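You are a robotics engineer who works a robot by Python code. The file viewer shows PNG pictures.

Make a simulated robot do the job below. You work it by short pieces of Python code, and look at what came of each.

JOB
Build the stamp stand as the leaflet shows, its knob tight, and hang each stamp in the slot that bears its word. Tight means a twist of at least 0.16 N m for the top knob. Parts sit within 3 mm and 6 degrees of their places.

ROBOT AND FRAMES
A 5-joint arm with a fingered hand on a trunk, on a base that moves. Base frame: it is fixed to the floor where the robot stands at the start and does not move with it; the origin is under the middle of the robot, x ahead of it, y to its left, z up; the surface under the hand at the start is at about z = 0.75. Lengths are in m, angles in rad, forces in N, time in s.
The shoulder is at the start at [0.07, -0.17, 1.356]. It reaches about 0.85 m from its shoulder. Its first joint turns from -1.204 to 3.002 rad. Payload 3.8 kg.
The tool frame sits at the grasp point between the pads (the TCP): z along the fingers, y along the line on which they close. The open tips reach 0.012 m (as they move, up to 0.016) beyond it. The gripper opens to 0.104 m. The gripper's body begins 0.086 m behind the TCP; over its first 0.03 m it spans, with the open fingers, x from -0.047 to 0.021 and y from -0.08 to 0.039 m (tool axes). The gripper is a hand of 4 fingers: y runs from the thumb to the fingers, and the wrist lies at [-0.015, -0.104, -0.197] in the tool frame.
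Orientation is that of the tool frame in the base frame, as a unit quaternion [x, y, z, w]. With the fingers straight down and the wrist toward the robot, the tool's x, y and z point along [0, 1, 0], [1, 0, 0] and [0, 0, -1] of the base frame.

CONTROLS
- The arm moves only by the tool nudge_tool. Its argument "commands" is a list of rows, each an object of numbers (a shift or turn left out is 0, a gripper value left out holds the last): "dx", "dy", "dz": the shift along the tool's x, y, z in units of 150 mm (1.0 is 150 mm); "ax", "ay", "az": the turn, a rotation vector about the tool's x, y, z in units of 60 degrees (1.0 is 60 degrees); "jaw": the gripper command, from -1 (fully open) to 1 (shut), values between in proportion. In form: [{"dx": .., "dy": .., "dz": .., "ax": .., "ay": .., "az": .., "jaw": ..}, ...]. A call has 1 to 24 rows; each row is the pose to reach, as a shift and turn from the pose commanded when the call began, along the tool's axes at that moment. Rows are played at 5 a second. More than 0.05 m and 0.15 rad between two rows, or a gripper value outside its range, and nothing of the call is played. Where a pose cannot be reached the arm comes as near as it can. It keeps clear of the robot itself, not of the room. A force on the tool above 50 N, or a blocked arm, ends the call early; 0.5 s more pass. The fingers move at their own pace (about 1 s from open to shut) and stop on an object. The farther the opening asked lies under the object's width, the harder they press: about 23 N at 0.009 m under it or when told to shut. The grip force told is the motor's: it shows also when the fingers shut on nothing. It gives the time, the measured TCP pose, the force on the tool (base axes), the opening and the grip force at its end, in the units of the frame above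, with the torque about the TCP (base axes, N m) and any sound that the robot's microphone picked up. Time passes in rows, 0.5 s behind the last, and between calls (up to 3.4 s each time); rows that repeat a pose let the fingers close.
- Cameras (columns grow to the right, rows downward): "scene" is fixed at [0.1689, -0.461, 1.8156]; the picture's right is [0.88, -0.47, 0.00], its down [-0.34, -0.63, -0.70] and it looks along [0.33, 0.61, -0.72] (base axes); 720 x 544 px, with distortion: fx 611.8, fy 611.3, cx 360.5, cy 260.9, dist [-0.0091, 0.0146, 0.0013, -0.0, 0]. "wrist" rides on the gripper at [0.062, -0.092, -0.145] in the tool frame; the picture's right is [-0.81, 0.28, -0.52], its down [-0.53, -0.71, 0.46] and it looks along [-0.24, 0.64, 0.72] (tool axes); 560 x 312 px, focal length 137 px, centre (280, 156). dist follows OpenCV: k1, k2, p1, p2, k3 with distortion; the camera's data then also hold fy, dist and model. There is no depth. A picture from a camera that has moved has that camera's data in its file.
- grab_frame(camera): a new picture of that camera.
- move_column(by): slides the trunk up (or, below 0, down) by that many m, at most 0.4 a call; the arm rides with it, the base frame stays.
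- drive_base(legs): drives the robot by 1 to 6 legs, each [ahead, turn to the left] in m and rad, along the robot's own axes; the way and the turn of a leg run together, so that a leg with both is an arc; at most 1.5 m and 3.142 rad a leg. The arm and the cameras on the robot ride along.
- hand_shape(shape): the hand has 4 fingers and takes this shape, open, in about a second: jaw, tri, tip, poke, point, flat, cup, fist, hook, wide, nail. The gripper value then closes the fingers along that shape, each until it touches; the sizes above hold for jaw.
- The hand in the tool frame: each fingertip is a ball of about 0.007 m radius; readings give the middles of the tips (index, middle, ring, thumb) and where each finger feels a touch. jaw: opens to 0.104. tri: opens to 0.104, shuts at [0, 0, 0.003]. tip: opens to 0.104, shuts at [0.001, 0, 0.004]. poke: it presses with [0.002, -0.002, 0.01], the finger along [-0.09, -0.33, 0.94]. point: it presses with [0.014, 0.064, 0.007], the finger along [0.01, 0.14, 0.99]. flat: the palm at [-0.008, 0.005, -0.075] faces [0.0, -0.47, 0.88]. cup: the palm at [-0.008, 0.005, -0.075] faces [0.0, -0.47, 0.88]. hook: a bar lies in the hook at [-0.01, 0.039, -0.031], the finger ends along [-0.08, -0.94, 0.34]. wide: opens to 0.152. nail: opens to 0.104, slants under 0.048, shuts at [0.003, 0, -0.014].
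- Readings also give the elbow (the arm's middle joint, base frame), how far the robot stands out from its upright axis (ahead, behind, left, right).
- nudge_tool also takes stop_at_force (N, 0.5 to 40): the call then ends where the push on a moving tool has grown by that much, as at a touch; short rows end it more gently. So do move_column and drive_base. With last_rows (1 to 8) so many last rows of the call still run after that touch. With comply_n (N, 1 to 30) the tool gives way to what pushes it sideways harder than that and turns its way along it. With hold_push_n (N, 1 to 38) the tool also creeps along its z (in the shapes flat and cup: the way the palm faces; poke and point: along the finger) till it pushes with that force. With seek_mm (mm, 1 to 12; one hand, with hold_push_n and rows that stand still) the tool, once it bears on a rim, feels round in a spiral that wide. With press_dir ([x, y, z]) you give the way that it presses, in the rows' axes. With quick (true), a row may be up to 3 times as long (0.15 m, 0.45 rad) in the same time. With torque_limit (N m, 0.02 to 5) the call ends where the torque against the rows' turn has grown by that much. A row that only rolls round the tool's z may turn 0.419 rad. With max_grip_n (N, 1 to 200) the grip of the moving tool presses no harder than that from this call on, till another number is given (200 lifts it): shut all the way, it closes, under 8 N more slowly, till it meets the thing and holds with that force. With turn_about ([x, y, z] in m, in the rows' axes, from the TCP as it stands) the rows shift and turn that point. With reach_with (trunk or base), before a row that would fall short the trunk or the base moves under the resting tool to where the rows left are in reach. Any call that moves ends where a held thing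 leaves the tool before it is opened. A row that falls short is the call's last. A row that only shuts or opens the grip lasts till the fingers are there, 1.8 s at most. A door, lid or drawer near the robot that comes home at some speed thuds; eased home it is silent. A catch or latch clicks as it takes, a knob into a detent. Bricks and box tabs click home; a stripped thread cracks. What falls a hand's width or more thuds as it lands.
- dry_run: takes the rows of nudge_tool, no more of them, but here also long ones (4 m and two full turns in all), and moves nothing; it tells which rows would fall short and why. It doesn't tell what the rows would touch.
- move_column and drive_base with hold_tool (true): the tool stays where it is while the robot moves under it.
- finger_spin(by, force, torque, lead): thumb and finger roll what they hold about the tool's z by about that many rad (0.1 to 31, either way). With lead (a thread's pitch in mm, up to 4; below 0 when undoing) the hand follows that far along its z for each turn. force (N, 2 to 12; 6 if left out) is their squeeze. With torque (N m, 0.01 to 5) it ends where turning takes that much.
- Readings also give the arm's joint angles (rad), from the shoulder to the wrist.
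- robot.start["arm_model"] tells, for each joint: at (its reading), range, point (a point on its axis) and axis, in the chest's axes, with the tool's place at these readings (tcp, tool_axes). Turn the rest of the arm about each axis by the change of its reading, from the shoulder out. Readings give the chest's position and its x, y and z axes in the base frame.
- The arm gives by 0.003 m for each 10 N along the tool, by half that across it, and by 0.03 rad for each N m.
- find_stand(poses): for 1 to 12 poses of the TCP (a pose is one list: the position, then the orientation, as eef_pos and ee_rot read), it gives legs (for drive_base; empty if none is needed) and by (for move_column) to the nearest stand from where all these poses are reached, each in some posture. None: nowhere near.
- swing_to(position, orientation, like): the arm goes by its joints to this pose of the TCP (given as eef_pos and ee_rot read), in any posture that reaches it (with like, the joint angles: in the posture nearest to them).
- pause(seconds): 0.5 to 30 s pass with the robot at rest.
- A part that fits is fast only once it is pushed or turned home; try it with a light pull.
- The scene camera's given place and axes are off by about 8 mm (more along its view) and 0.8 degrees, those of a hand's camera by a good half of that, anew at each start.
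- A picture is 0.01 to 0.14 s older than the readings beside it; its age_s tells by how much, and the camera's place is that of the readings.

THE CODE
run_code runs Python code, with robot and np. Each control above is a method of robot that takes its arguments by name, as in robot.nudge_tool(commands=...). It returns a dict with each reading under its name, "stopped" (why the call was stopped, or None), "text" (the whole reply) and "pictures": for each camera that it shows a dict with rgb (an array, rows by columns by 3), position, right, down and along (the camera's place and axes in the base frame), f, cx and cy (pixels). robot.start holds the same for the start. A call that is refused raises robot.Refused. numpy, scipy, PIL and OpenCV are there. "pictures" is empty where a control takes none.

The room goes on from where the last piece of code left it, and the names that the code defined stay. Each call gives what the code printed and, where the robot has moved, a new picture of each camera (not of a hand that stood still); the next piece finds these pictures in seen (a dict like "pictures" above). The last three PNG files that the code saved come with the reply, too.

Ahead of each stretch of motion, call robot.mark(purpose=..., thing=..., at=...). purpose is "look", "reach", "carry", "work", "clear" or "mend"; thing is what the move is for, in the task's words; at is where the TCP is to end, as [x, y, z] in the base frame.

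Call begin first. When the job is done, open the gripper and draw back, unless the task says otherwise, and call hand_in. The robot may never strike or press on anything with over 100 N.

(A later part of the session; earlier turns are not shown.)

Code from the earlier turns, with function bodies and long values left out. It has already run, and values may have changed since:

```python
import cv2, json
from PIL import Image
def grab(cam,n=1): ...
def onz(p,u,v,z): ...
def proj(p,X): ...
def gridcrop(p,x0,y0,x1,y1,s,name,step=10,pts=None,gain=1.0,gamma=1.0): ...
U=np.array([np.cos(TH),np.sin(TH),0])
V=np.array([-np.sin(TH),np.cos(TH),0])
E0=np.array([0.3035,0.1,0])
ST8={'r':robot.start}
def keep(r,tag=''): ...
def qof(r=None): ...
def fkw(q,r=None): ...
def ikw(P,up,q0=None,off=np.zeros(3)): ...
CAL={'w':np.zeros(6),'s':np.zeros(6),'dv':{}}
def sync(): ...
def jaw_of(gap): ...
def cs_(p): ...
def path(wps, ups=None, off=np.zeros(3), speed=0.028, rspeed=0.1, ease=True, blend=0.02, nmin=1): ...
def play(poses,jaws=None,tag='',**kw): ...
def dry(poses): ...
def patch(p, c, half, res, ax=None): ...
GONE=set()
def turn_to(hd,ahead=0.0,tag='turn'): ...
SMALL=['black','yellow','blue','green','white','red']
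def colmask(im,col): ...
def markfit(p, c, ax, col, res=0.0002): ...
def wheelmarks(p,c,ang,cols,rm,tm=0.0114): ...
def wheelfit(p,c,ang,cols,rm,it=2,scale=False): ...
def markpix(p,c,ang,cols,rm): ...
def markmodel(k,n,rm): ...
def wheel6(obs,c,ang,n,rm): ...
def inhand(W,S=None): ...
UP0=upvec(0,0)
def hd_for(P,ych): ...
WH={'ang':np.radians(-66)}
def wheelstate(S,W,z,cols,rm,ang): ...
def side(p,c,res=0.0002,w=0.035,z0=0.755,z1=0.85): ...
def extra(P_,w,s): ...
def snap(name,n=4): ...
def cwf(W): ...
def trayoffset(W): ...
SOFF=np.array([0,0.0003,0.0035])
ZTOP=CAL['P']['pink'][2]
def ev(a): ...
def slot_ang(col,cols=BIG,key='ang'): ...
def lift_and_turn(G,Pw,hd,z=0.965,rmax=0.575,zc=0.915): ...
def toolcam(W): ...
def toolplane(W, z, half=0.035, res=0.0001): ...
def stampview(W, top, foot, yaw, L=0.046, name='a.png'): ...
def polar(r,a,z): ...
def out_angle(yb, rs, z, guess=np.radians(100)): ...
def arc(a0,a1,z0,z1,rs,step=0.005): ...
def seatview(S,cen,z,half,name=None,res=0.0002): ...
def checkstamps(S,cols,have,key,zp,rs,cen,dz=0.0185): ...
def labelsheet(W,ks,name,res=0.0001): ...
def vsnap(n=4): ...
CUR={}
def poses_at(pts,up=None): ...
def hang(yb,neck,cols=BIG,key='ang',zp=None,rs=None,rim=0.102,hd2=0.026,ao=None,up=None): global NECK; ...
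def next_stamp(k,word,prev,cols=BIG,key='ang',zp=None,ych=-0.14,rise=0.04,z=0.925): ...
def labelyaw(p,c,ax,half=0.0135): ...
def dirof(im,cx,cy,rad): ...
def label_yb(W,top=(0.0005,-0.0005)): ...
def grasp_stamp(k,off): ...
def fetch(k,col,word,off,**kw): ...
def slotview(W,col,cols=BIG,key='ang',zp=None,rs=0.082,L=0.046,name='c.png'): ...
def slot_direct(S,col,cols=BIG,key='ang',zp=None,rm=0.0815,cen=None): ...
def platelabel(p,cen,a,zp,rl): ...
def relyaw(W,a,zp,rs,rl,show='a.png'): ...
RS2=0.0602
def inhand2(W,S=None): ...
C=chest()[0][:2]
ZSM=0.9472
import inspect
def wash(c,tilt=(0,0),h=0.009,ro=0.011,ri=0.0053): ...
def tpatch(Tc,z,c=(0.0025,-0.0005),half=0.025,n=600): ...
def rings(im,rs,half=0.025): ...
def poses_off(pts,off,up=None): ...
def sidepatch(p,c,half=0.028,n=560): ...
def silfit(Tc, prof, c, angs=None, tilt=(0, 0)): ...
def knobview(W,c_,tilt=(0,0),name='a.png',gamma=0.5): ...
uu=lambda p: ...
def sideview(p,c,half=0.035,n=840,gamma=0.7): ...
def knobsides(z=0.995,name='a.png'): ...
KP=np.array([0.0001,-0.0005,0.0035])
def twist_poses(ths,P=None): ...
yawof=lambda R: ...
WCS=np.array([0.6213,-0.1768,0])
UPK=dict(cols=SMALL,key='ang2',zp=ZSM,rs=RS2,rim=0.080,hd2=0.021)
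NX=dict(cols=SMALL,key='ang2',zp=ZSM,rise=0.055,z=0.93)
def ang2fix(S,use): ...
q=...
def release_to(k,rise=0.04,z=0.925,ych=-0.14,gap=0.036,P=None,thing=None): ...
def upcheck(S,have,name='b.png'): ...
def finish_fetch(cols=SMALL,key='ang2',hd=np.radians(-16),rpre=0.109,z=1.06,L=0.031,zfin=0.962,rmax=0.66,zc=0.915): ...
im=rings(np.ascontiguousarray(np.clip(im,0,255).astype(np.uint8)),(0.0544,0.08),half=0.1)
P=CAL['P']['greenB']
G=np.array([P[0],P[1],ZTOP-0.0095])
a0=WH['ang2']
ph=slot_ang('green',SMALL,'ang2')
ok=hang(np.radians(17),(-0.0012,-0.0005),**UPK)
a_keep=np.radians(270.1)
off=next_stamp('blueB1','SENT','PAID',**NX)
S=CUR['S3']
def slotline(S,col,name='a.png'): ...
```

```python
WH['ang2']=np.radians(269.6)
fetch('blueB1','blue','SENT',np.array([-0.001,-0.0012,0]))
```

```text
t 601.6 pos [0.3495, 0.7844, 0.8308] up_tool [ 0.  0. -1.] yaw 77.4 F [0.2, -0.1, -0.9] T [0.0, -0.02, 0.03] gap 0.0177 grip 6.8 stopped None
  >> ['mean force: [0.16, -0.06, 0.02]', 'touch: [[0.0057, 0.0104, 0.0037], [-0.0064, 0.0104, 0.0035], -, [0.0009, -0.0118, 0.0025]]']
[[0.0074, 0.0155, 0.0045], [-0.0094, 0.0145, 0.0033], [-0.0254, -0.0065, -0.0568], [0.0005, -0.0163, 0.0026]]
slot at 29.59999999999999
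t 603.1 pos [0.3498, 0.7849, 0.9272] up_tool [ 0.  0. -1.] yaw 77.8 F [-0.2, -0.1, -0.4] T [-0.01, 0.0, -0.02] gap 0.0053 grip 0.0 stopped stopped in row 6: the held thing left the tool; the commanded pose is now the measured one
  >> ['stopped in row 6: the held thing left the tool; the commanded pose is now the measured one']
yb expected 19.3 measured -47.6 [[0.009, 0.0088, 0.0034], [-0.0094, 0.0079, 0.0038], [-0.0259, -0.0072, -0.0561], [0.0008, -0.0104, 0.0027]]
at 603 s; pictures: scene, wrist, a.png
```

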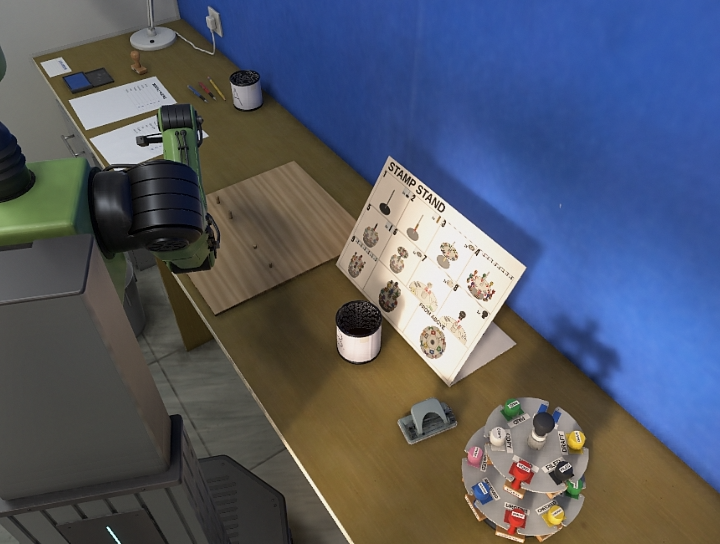

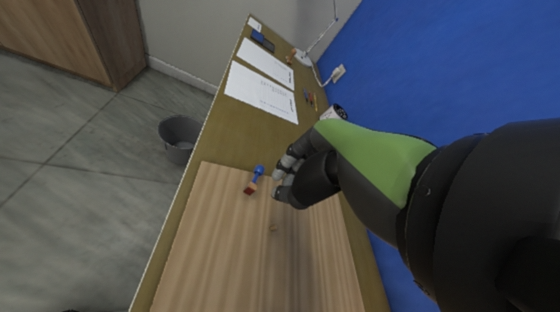

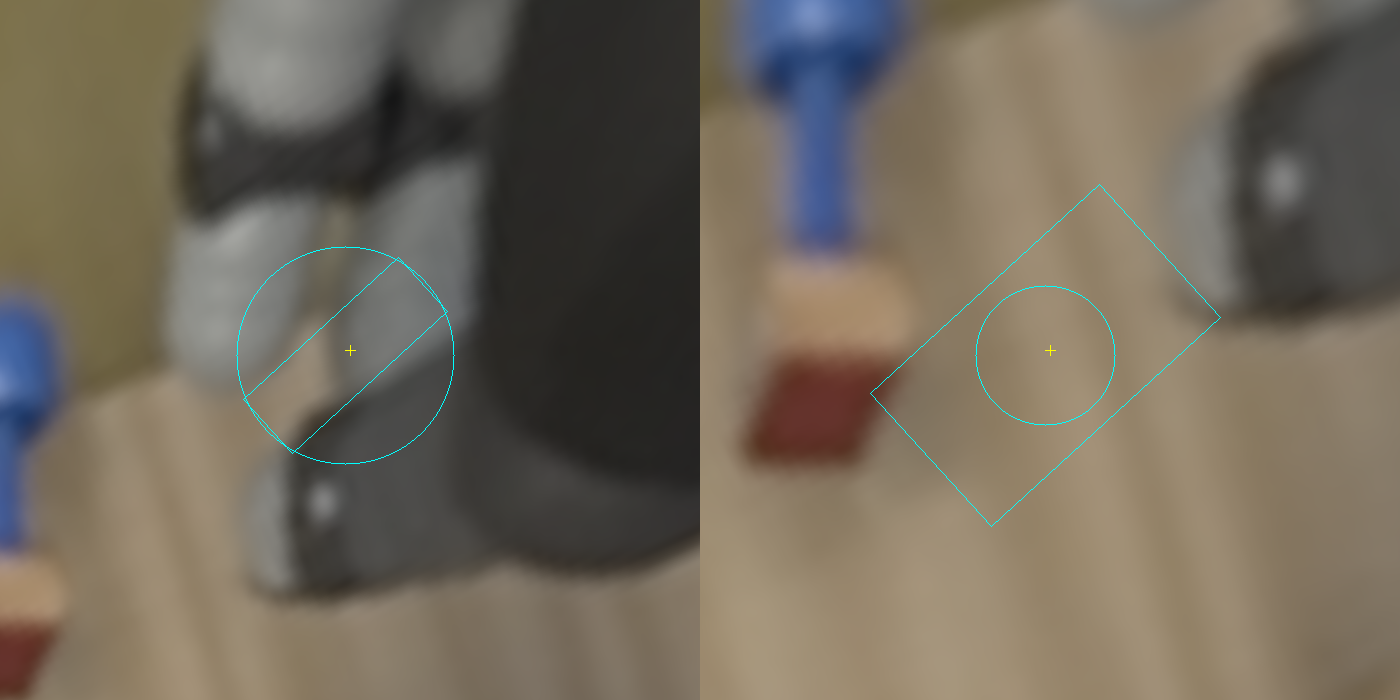

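```python
GONE.discard('blueB1'); print(ST8['r']['text'])
W=vsnap(12); S=grab('scene',8); CUR['Wf']=W; CUR['Sf']=S
Image.fromarray(np.hstack([gridcrop(W,215,140,305,230,8,None,gamma=0.8),gridcrop(S,140,150,260,270,6,None)])).save('a.png')
Wg=CUR['Wg']; stampview(Wg,(0.0005,-0.0005),(0.0005,-0.0005),CUR['yb'],L=0.031,name='b.png')
Image.fromarray(W['rgb']).resize((1120,624)).save('c.png')
```

```text
clock: 603.1
eef_pos: [0.3498, 0.7849, 0.9272]
ee_rot: [0.106, 0.994, 0.0, 0.0]
ft_force: [-0.2, -0.1, -0.4]
wrist_torque: [-0.01, 0.0, -0.02]
finger_gap: 0.0053
finger_force: 0.0
shape: tri
fingertips: [[0.009, 0.0088, 0.0034], [-0.0094, 0.0079, 0.0038], [-0.0259, -0.0072, -0.0561], [0.0008, -0.0104, 0.0027]]
joint angles: [0.56, -0.052, 0.0, 1.546, 0.0, -1.461, -0.073]
elbow: [0.2667, 0.4311, 1.0018]
joints allow a turn about the tool's z of: [0.0, 0.0]
trunk travel left (down, up): [-0.728, 0.212]
robot x, y, heading: [0.0445, 0.2074, 1.276]
stands out: [0.687, 0.272, 0.309, 0.309]
chest position: [0.043, 0.2123, 1.2752]
chest axes: [[0.2928, 0.9562, -0.0001], [-0.9562, 0.2928, 0.0005], [0.0005, -0.0001, 1.0]]
stopped in row 6: the held thing left the tool; the commanded pose is now the measured one
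at 603 s; pictures: a.png, b.png, c.png
```

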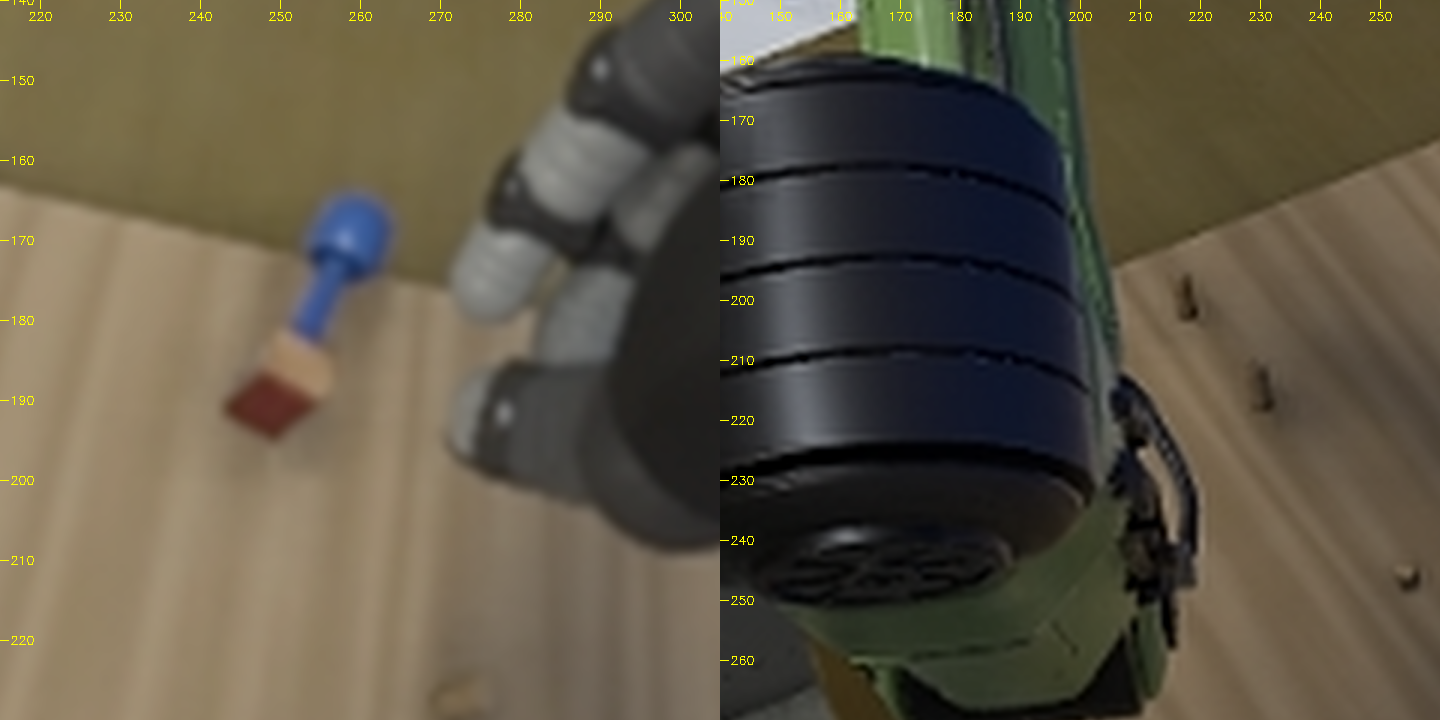

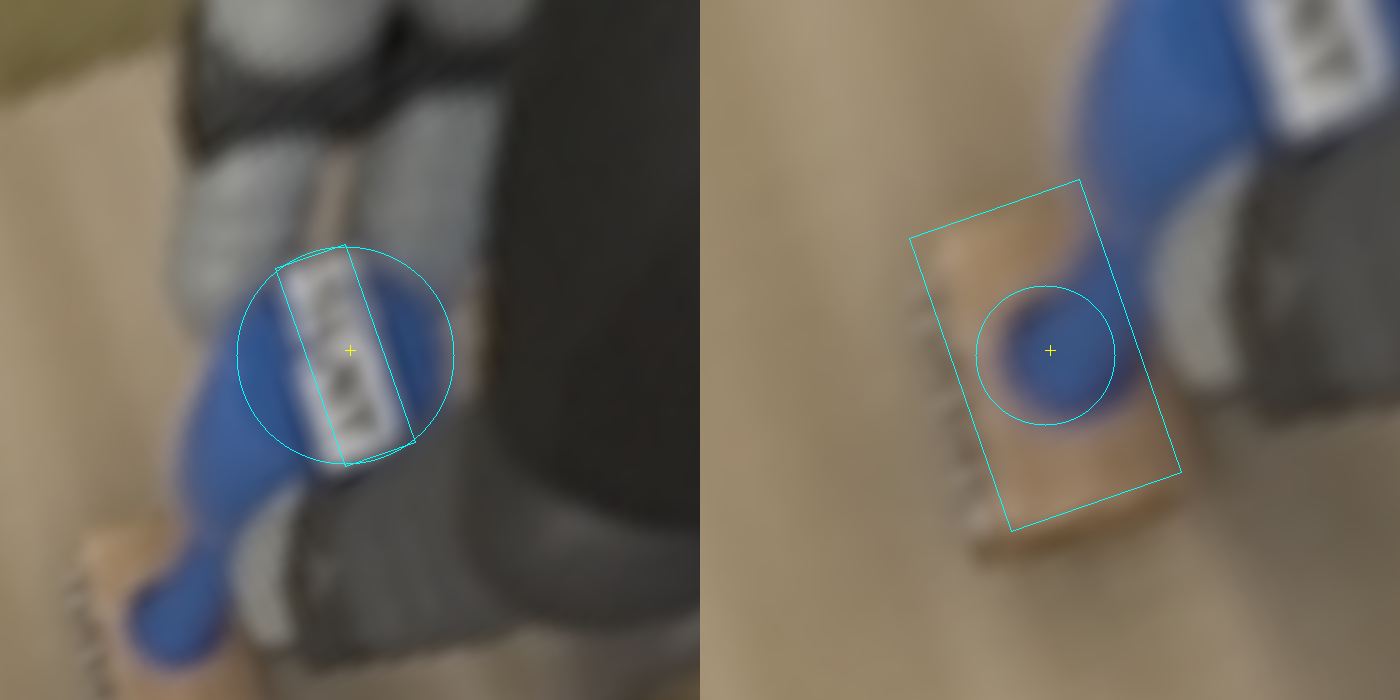

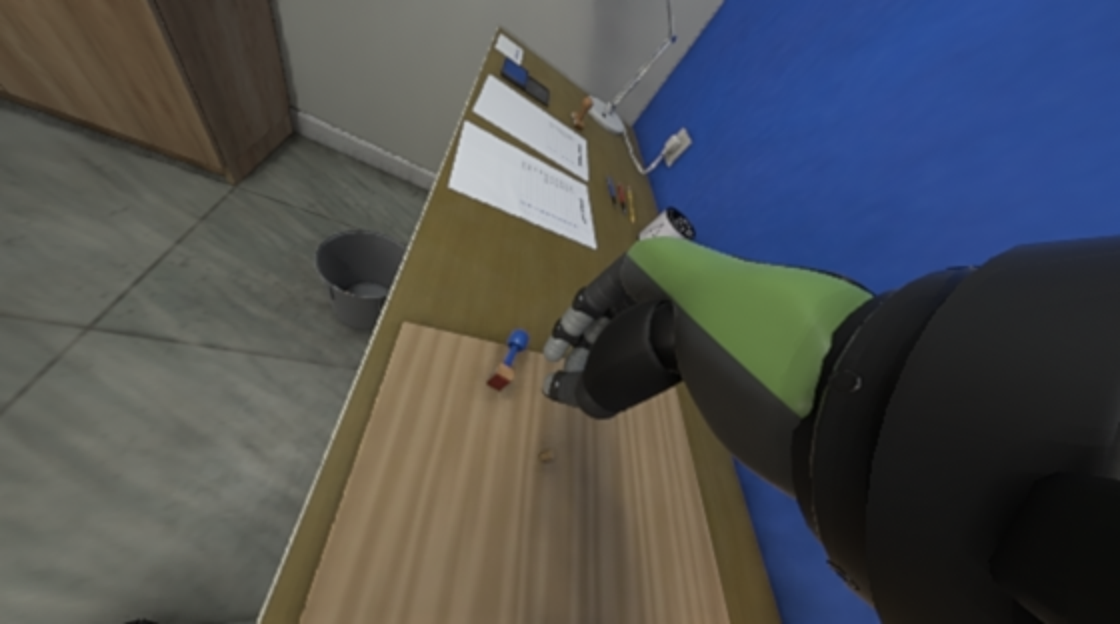

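```python
W=CUR['Wf']; Wc=cwf(W); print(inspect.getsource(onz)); print('E0',E0,'ZTOP',ZTOP)
uv_=lambda p:np.array([(np.array(p)[:2]-E0[:2])@U[:2],(np.array(p)[:2]-E0[:2])@V[:2]])
for nm,uv,z in (('edge a',(225,165.3),0.7624),('edge b',(268,175.5),0.7624),('head',(258.7,169.2),0.7745),('head',(258.7,169.2),0.7665),('rubber',(248.6,190.5),0.778),('rubber c1',(243,191),0.7624),('c2',(249.5,195),0.7624),('c3',(254.3,190),0.793),('c4',(247.3,186.5),0.793),('bin top',(180,130),0.28),('bin',(183,152),0.0),('cab corner',(117,91),0.0),('cab2',(146,66),0.0)):
    p=onz(Wc,uv,z); print(nm,np.ravel(p),uv_(np.ravel(p)))
print('C',uv_(C),'blue was',uv_(CAL['P']['blueB1']))
im,X,_=patch(Wc,np.array([0.34,0.86,0.7745]),0.07,0.0002,V); Image.fromarray(np.clip(im*1.2,0,255).astype(np.uint8)).save('a.png')
S=CUR['Sf']; gridcrop(CUR['Sknob'],0,150,260,544,3,'b.png',gamma=0.7,step=20)
```

```text
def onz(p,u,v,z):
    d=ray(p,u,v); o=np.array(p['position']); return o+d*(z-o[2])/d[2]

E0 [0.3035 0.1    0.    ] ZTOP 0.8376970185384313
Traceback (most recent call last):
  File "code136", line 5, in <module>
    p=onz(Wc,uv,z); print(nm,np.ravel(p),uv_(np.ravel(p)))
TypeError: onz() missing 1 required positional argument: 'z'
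at 603 s; pictures: none, as the robot has not moved
```

```python
for nm,uv,z in (('edge a',(225,165.3),0.7624),('edge b',(268,175.5),0.7624),('head',(258.7,169.2),0.7745),('head',(258.7,169.2),0.7665),('rubber',(248.6,190.5),0.778),('rubber c1',(243,191),0.7624),('c2',(249.5,195),0.7624),('c3',(254.3,190),0.793),('c4',(247.3,186.5),0.793),('bin top',(180,130),0.28),('bin',(183,152),0.0),('cab corner',(117,91),0.0),('cab2',(146,66),0.0)):
    p=onz(Wc,uv[0],uv[1],z); print(nm,np.ravel(p),uv_(np.ravel(p)))
print('C',uv_(C),'blue was',uv_(CAL['P']['blueB1']))
im,X,_=patch(Wc,np.array([0.34,0.86,0.7745]),0.07,0.0002,V); Image.fromarray(np.clip(im*1.2,0,255).astype(np.uint8)).save('a.png')
S=CUR['Sf']; gridcrop(CUR['Sknob'],0,150,260,544,3,'b.png',gamma=0.7,step=20)
ims=[]
for p in (Wc,cwf(CUR['Wh'])):
    t=np.arange(-1.0,1.0,0.003); X=np.array([0.0,0.9,0])-t[:,None,None]*V+t[None,:,None]*U; uv=proj(p,X).astype(np.float32); front=((X-p['position'])@p['along'])>0.02
    im=cv2.remap(p['f32'].astype(np.float32),uv[...,0],uv[...,1],cv2.INTER_CUBIC)*front[...,None]; im=np.ascontiguousarray(np.clip(im*1.5,0,255).astype(np.uint8))
    px=lambda q:(int(((q[0]-0)*U[0]+(q[1]-0.9)*U[1]+1)/0.003),int((1-((q[0]-0)*V[0]+(q[1]-0.9)*V[1]))/0.003))
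    cv2.circle(im,px(C),int(0.31/0.003),(255,255,0),1); cv2.circle(im,px((-0.16,0.98)),int(0.31/0.003),(255,0,0),1); cv2.line(im,px(E0-V),px(E0+2*V),(0,255,255),1); ims.append(im)
Image.fromarray(np.hstack(ims)).save('c.png')
```

```text
edge a [0.2877 0.8652 0.7624] [0.074  0.7618]
edge b [0.399  0.8778 0.7624] [0.186  0.7613]
head [0.3659 0.8793 0.7745] [0.1533 0.7666]
head [0.3684 0.8839 0.7665] [0.1564 0.7709]
rubber [0.3522 0.8177 0.778 ] [0.1325 0.707 ]
rubber c1 [0.3441 0.8187 0.7624] [0.1246 0.7089]
c2 [0.3612 0.8139 0.7624] [0.141  0.7022]
c3 [0.3601 0.8167 0.793 ] [0.1402 0.7051]
c4 [0.3432 0.8197 0.793 ] [0.1238 0.71  ]
bin top [0.0204 1.2272 0.28  ] [-0.149   1.1526]
bin [0.0288 1.2428 0.    ] [-0.1389  1.1671]
cab corner [-0.5114  1.5223  0.    ] [-0.6425  1.5081]
cab2 [-0.543   1.8854  0.    ] [-0.6314  1.8723]
C [-0.2466  0.1423] blue was [0.1273 0.6742]
at 603 s; pictures: a.png, b.png, c.png
```

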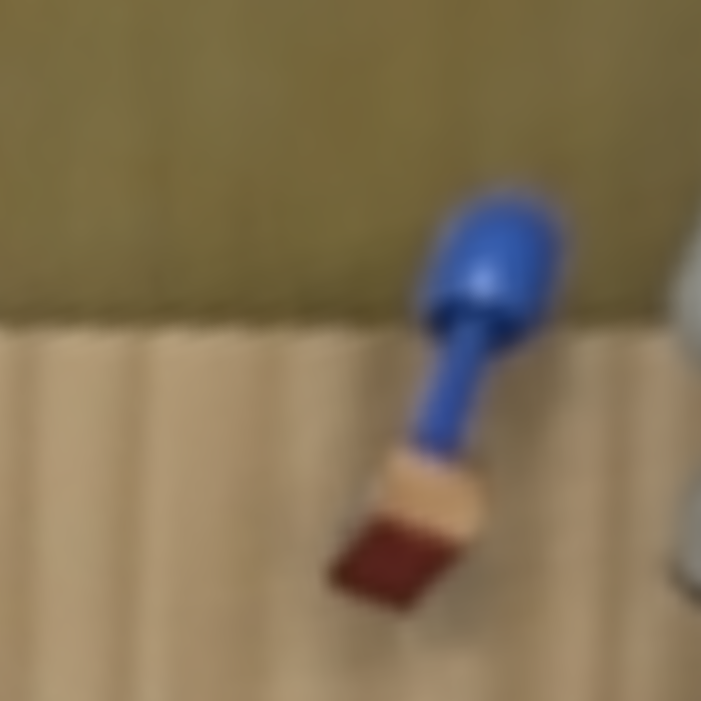

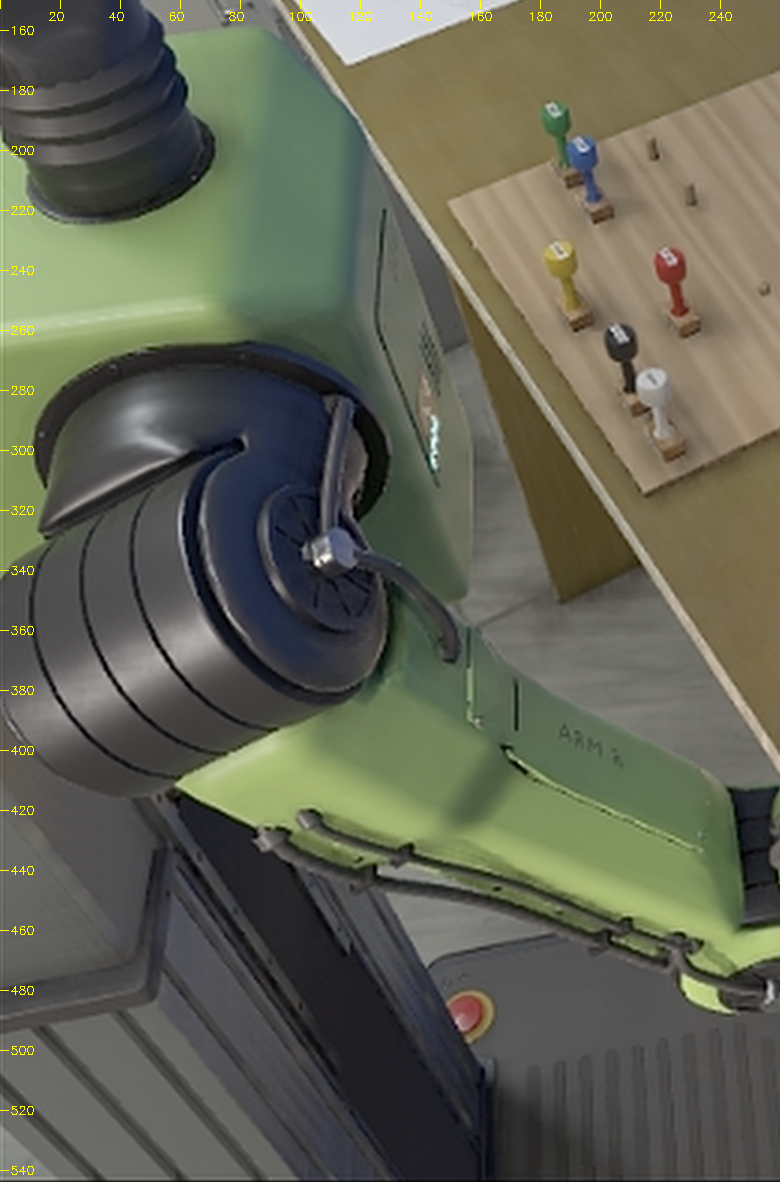

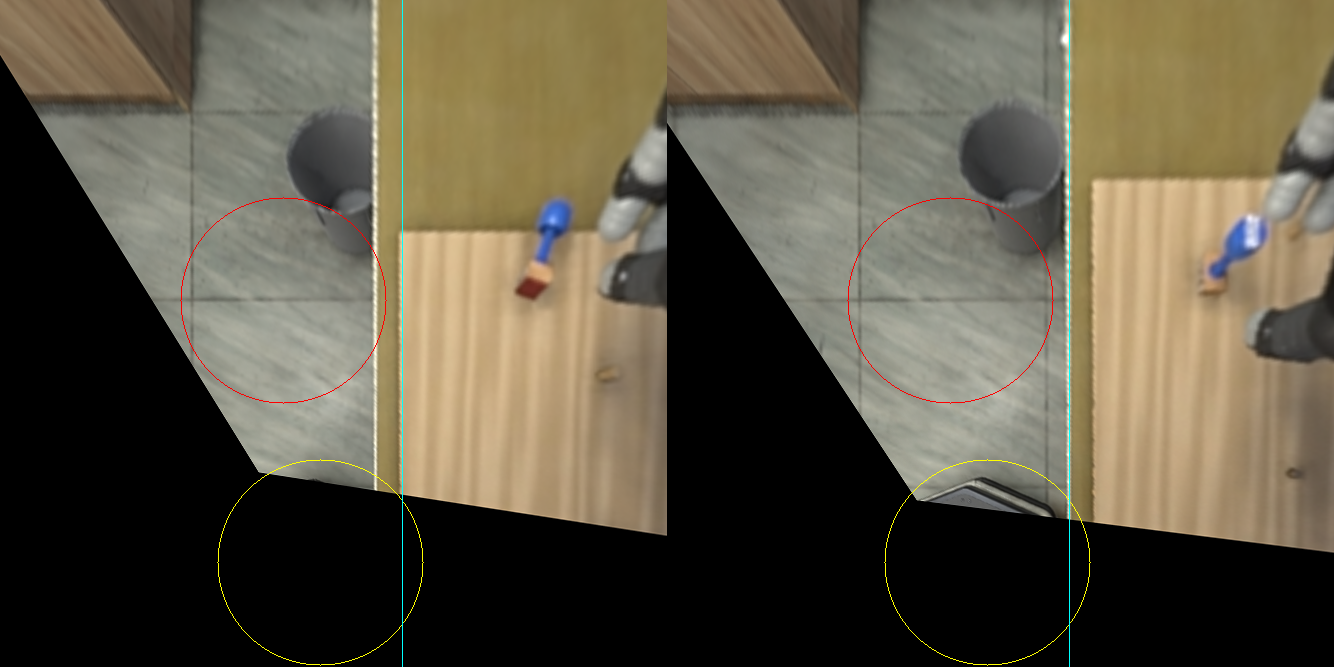

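```python
a,_=sideview(cwf(CUR['Wk']),np.array([*CAL['P']['redB2'][:2],0.80]),half=0.055,n=880,gamma=0.8); b,_=sideview(cwf(CUR['Ww']),np.array([*CAL['P']['yellowA'][:2],0.80]),half=0.055,n=880,gamma=0.8)
for p,k in ((CUR['Wk'],'redB2'),(CUR['Ww'],'yellowA')):
    d=CAL['P'][k]-cwf(p)['position']; print(np.degrees(np.arctan2(-d[2],np.hypot(*d[:2]))))
Image.fromarray(np.hstack([a,b])).save('a.png')
def stampmodel(o,ax,lng,prof=((0.015,0.0065),(0.022,0.005),(0.03,0.004),(0.05,0.004),(0.053,0.0095),(0.058,0.0115),(0.065,0.012),(0.071,0.0115),(0.0753,0.0102)),L=0.031,Wd=0.018,t=0.015):
    ax=np.array(ax,float); ax/=np.linalg.norm(ax); lng=np.array(lng,float); lng-=ax*(ax@lng); lng/=np.linalg.norm(lng); w=np.cross(ax,lng); P=[]
    for s,r_ in prof:
        P+=[o+ax*s+r_*(np.cos(a)*lng+np.sin(a)*w) for a in np.linspace(0,2*np.pi,16 if r_>0.008 else 6,endpoint=False)]
    cs=[(1,1),(1,-1),(-1,-1),(-1,1)]
    for s in (0,t):
        for i in range(4):
            for f in np.linspace(0,1,6): c_=np.array(cs[i])*(1-f)+np.array(cs[(i+1)%4])*f; P.append(o+ax*s+c_[0]*L/2*lng+c_[1]*Wd/2*w)
    return np.array(P)
ims=[]
for az,el,o in ((76.5,-3.5,(0.3520,0.8170,0.7790)),(76,0,(0.3520,0.8170,0.7779))):
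    ax=np.array([np.cos(np.radians(az)),np.sin(np.radians(az)),np.tan(np.radians(el))])
    ims.append(gridcrop(CUR['Wf'],235,155,275,200,18,None,pts=proj(Wc,stampmodel(np.array(o),ax,[0,0,1])),gamma=0.8))
Image.fromarray(np.hstack(ims)).save('b.png')
# rolls about the pinch line
for th in (0,30,50,60,70,80,90):
    q=qof() if th==0 else q
    q,ok,sv=ikw(np.array([0.30,0.80,0.828]),np.array([np.sin(np.radians(th)),0,-np.cos(np.radians(th))]),q,KP); p,R=fkw(q); print(th,ok,q.round(2),'yaw %.1f'%yawof(R),'wrist',(p+R@[-0.015,-0.104,-0.197]).round(3))
```

```text
38.72220948521135
28.395440126038263
0 True [ 0.5  -0.13  1.3  -1.16 -0.19] yaw 85.5 wrist [0.307 0.696 1.029]
30 True [ 0.34 -0.1   1.43 -0.97  0.63] yaw 46.5 wrist [0.311 0.647 0.994]
50 True [ 0.2  -0.1   1.46 -0.63  0.99] yaw 32.0 wrist [0.299 0.607 0.945]
60 True [ 0.16 -0.1   1.41 -0.41  1.13] yaw 27.5 wrist [0.292 0.591 0.915]
70 True [ 0.14 -0.11  1.32 -0.16  1.25] yaw 24.2 wrist [0.285 0.581 0.882]
80 True [ 0.15 -0.11  1.17  0.11  1.36] yaw 22.1 wrist [0.279 0.576 0.848]
90 True [ 0.2  -0.1   0.97  0.4   1.47] yaw 21.1 wrist [0.276 0.576 0.813]
at 603 s; pictures: a.png, b.png
```

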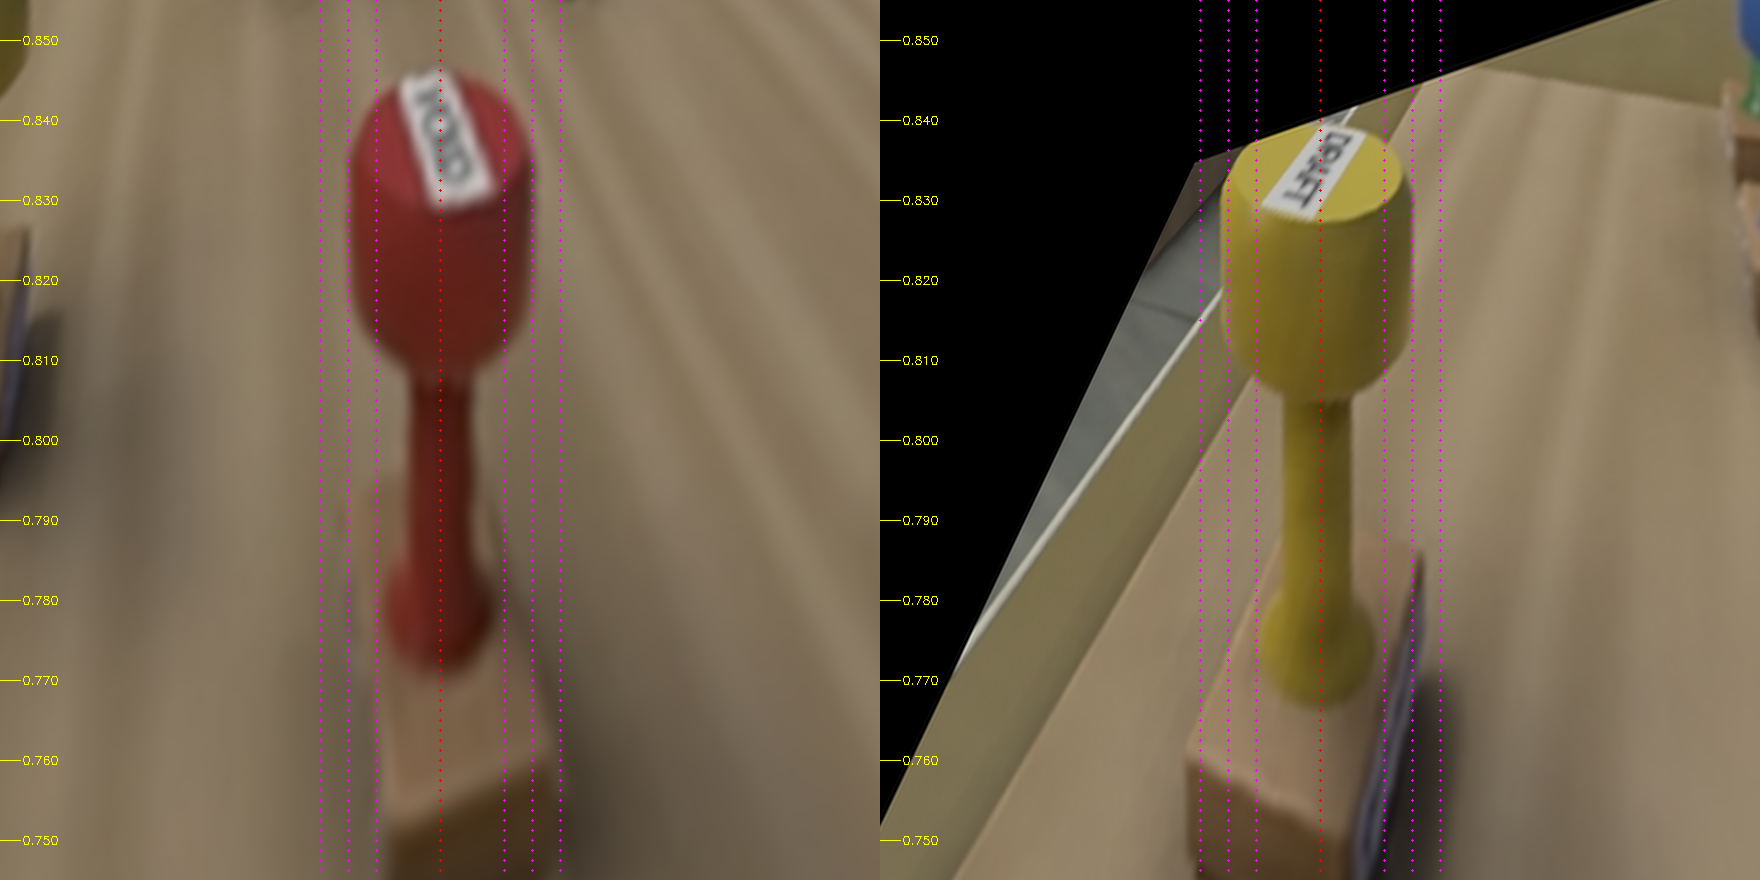

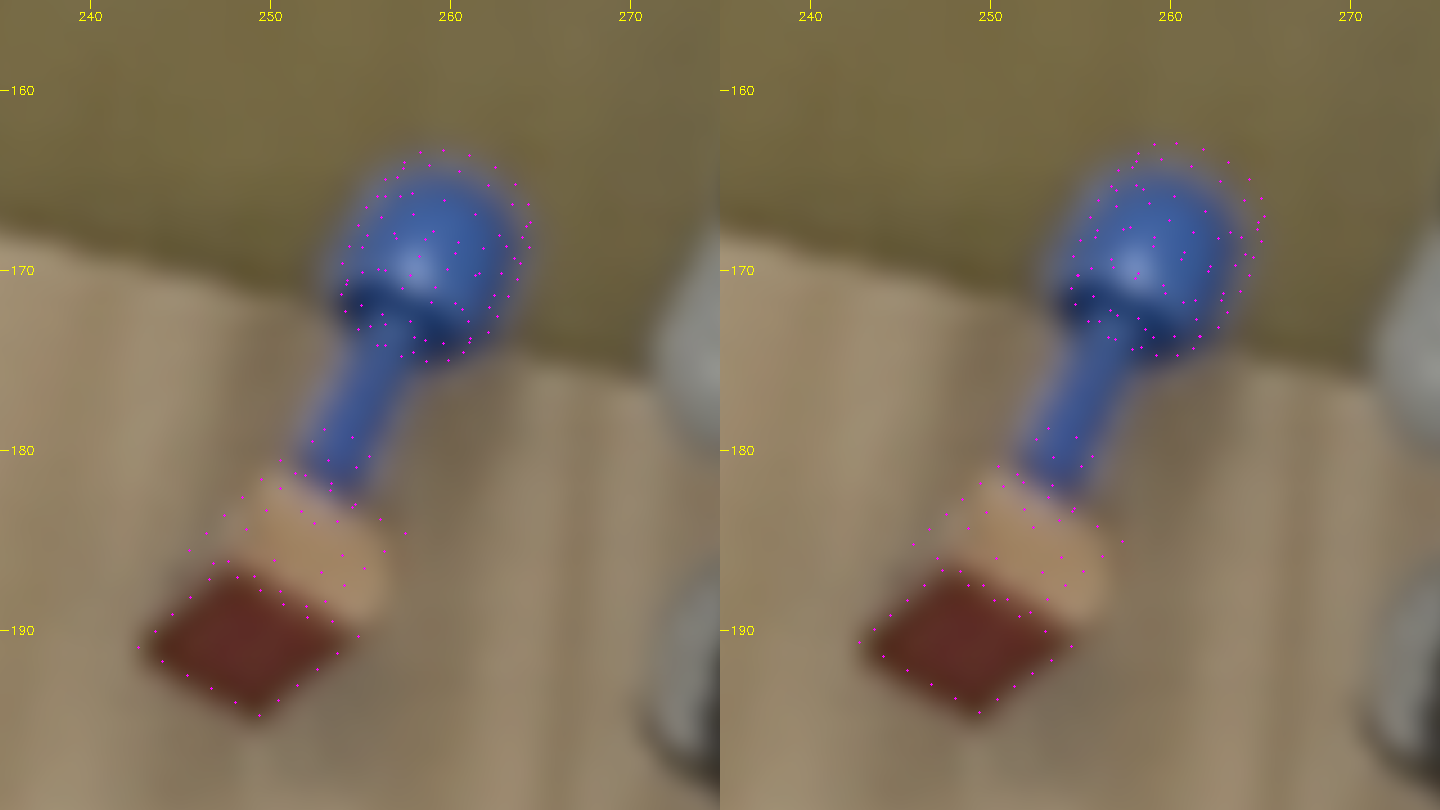

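```python
for uv in ((218,201),(231,216),(254,247),(270,266)): print('peg',np.ravel(onz(cs_(CUR['Sknob']),uv[0],uv[1],0.767)))
B=np.array([0.3555,0.8316,0.0]); IOFF=np.array([0.0,0.0490,0.0036]); ZF=0.7740
fing=lambda a,lat=0.0188,rad=0.046,z=ZF:B+rad*ev(np.radians(a))+lat*ev(np.radians(a-90))+[0,0,z]
F0=fing(76.5,0.026); print(F0)
q,ok,sv=ikw(F0,UP0,None,IOFF); print(ok,q,fkw(q)[0])
robot.mark(purpose='mend',thing='SENT stamp',at=[float(x) for x in fkw(q)[0]])
r=keep(robot.hand_shape(shape='tip'),'shape'); sync(); print(r['fingertips'],r['finger_gap'])
ps=path([F0+[0,0,0.045],F0],UP0,IOFF,speed=0.022,blend=0.02); dry(ps)
r=play(ps,jaw_of(0.084),'beside head'); print(r['fingertips'])
W=vsnap(10); CUR['Wp0']=W; Wc=cwf(W)
o=np.array((0.3520,0.8170,0.7790)); ax=np.array([np.cos(np.radians(76.5)),np.sin(np.radians(76.5)),np.tan(np.radians(-4))])
Image.fromarray(np.hstack([gridcrop(W,245,135,315,215,10,None,gamma=0.8),gridcrop(W,245,135,315,215,10,None,pts=proj(Wc,stampmodel(o,ax,[0,0,1])),gamma=0.8)])).save('a.png')
```

```text
peg [0.4188 0.8306 0.767 ]
peg [0.429  0.7564 0.767 ]
peg [0.44   0.6193 0.767 ]
peg [0.4503 0.5398 0.767 ]
[0.3915 0.8703 0.774 ]
True [ 0.642  -0.0173  0.8693 -0.866  -0.0229] [0.3785 0.823  0.7776]
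[[0.0028, 0.055, 0.0036], [-0.009, -0.0047, -0.0435], [-0.0259, -0.0072, -0.0561], [-0.0004, -0.0559, 0.0032]] 0.0958
dry: every row is in reach
t 607.7 pos [0.3784, 0.8229, 0.776] up_tool [ 0.     0.002 -1.   ] yaw 74.6 F [1.1, -0.3, 0.8] T [0.0, -0.02, -0.03] gap 0.0832 grip 0.1 stopped None
[[0.0002, 0.0486, 0.0032], [-0.0092, -0.0043, -0.0471], [-0.0252, -0.0074, -0.0548], [0.0, -0.0499, 0.0032]]
at 608 s; pictures: scene, wrist, a.png
```

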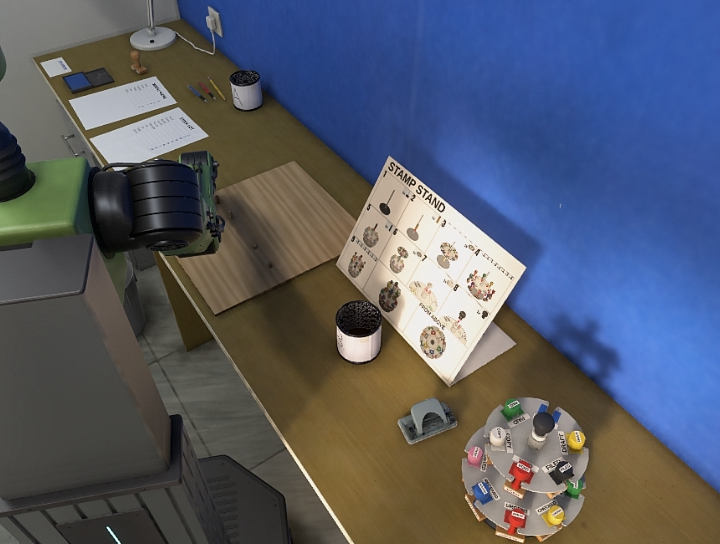

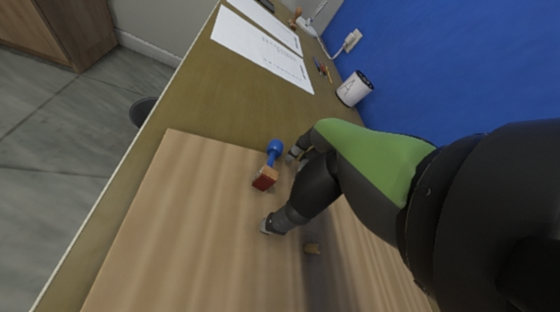

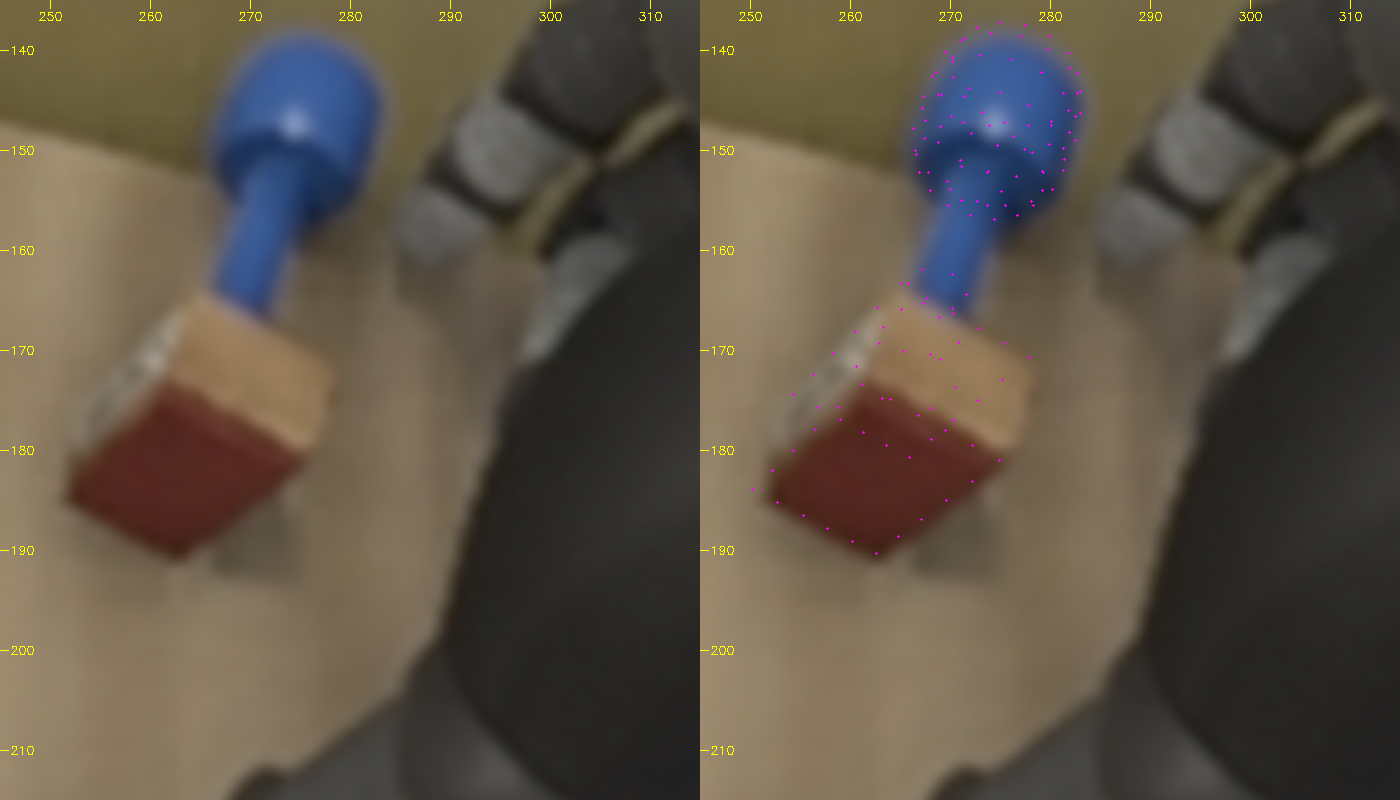

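```python
pts=[fing(76.5,0.022)]+[fing(a) for a in np.linspace(78,125,10)]
ps=poses_off(pts,IOFF); r=play(ps,None,'sweep',stop_at_force=3.0)
W=vsnap(10); CUR['Wp1']=W; Wc=cwf(W)
def lying(W,Bp,az,el=-4,name='a.png',half=0.075):
    Wc=cwf(W); ax=np.array([np.cos(np.radians(az)),np.sin(np.radians(az)),np.tan(np.radians(el))]); ax/=np.linalg.norm(ax); o=np.array([Bp[0],Bp[1],0.7779])-0.015*ax
    P=stampmodel(o,ax,[0,0,1]); uv=proj(Wc,P); cx,cy=((uv.min(0)+uv.max(0))/2).astype(int)
    Image.fromarray(np.hstack([gridcrop(W,cx-42,cy-42,cx+42,cy+42,10,None,gamma=0.8),gridcrop(W,cx-42,cy-42,cx+42,cy+42,10,None,pts=uv,gamma=0.8)])).save(name); return o,ax
lying(W,B,125)
```

```text
t 611.0 pos [0.3375, 0.8321, 0.7773] up_tool [-0.    -0.002 -1.   ] yaw 80.2 F [-0.5, -0.4, 0.5] T [-0.02, -0.04, -0.01] gap 0.0833 grip 0.1 stopped None
at 611 s; pictures: scene, wrist, a.png
```

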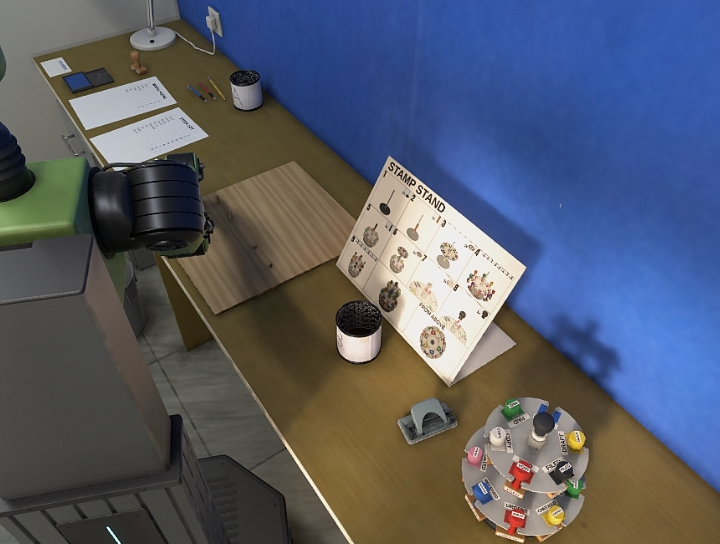

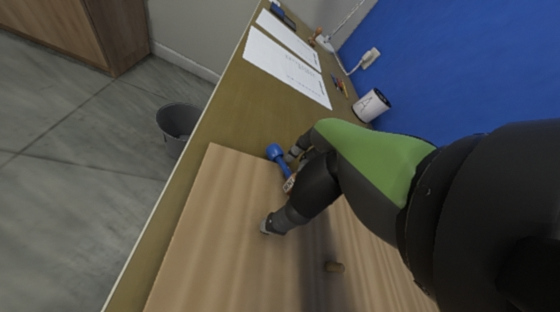

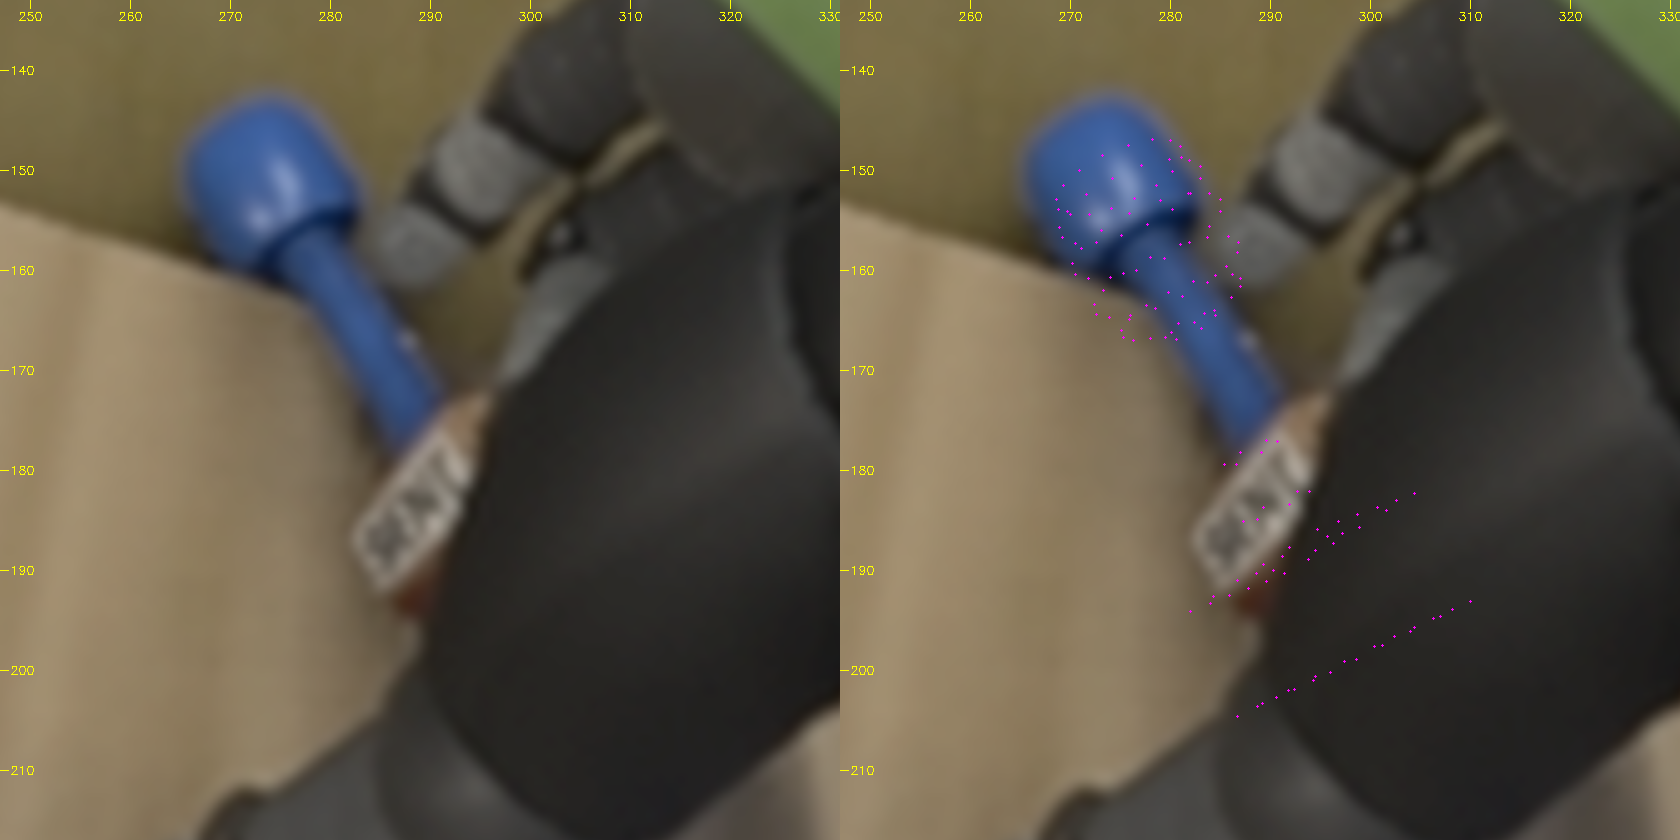

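```python
W=CUR['Wp1']; Wc=cwf(W)
def stampframe(x):
    az,el,ro=np.radians(x[3:6]); ax=np.array([np.cos(az)*np.cos(el),np.sin(az)*np.cos(el),np.sin(el)]); left=np.array([-np.sin(az),np.cos(az),0]); up=np.cross(ax,left)
    lng=np.cos(ro)*up-np.sin(ro)*left; front=np.cos(ro)*left+np.sin(ro)*up
    return np.array(x[:3]),ax,lng,front
def render(p,x,box,s=10):
    o,ax,lng,fr=stampframe(x); x0,y0,x1,y1=box; im=gridcrop(p,x0,y0,x1,y1,s,None,gamma=0.8); T=lambda P:((proj(p,np.array(P))-[x0,y0])*s).round().astype(np.int32)
    cs=[(1,1),(1,-1),(-1,-1),(-1,1)]
    for s_ in (0,0.003,0.015): cv2.polylines(im,[T([o+ax*s_+a*0.0155*lng+b*0.009*fr for a,b in cs])],True,(0,255,255),1)
    for a,b in cs: cv2.polylines(im,[T([o+ax*s_+a*0.0155*lng+b*0.009*fr for s_ in (0,0.015)])],False,(0,255,255),1)
    cir=lambda s_,r_:[o+ax*s_+r_*(np.cos(a)*lng+np.sin(a)*fr) for a in np.linspace(0,2*np.pi,24,endpoint=False)]
    cv2.polylines(im,[cv2.convexHull(T(cir(0.0535,0.0095)+cir(0.058,0.0117)+cir(0.071,0.0117)+cir(0.0753,0.0104)))],True,(255,0,255),1)
    cv2.polylines(im,[T(cir(0.0535,0.0095))],True,(255,0,255),1)
    cv2.polylines(im,[cv2.convexHull(T(cir(0.02,0.0042)+cir(0.053,0.0042)))],True,(255,0,255),1)
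    cv2.polylines(im,[T([E0+u*U+0.7615*V+[0,0,0.7624] for u in np.linspace(0.05,0.2,10)])],False,(255,255,0),1)
    return im
for z in (0.7665,0.7745): print(z,'head',onz(Wc,274,151.5,z),uv_(onz(Wc,274,151.5,z)))
for z in (0.7624,0.766,0.770): print(z,'label lo',onz(Wc,284,189.5,z))
for z in (0.775,0.78,0.785,0.79): print(z,'label hi',onz(Wc,292.5,177.7,z))
box=(255,135,310,205)
Image.fromarray(np.hstack([gridcrop(W,*box,12,None,gamma=0.8),render(Wc,[0.358,0.829,0.782,122,-13,0],box,12)])).save('a.png')
```

```text
0.7665 head [0.3227 0.8849 0.7665] [0.1111 0.7772]
0.7745 head [0.3195 0.8782 0.7745] [0.1071 0.7709]
0.7624 label lo [0.351  0.833  0.7624]
0.766 label lo [0.3489 0.8312 0.766 ]
0.77 label lo [0.3466 0.8293 0.77  ]
0.775 label hi [0.3553 0.8486 0.775 ]
0.78 label hi [0.352  0.8455 0.78  ]
0.785 label hi [0.3487 0.8423 0.785 ]
0.79 label hi [0.3455 0.8391 0.79  ]
at 611 s; pictures: a.png
```

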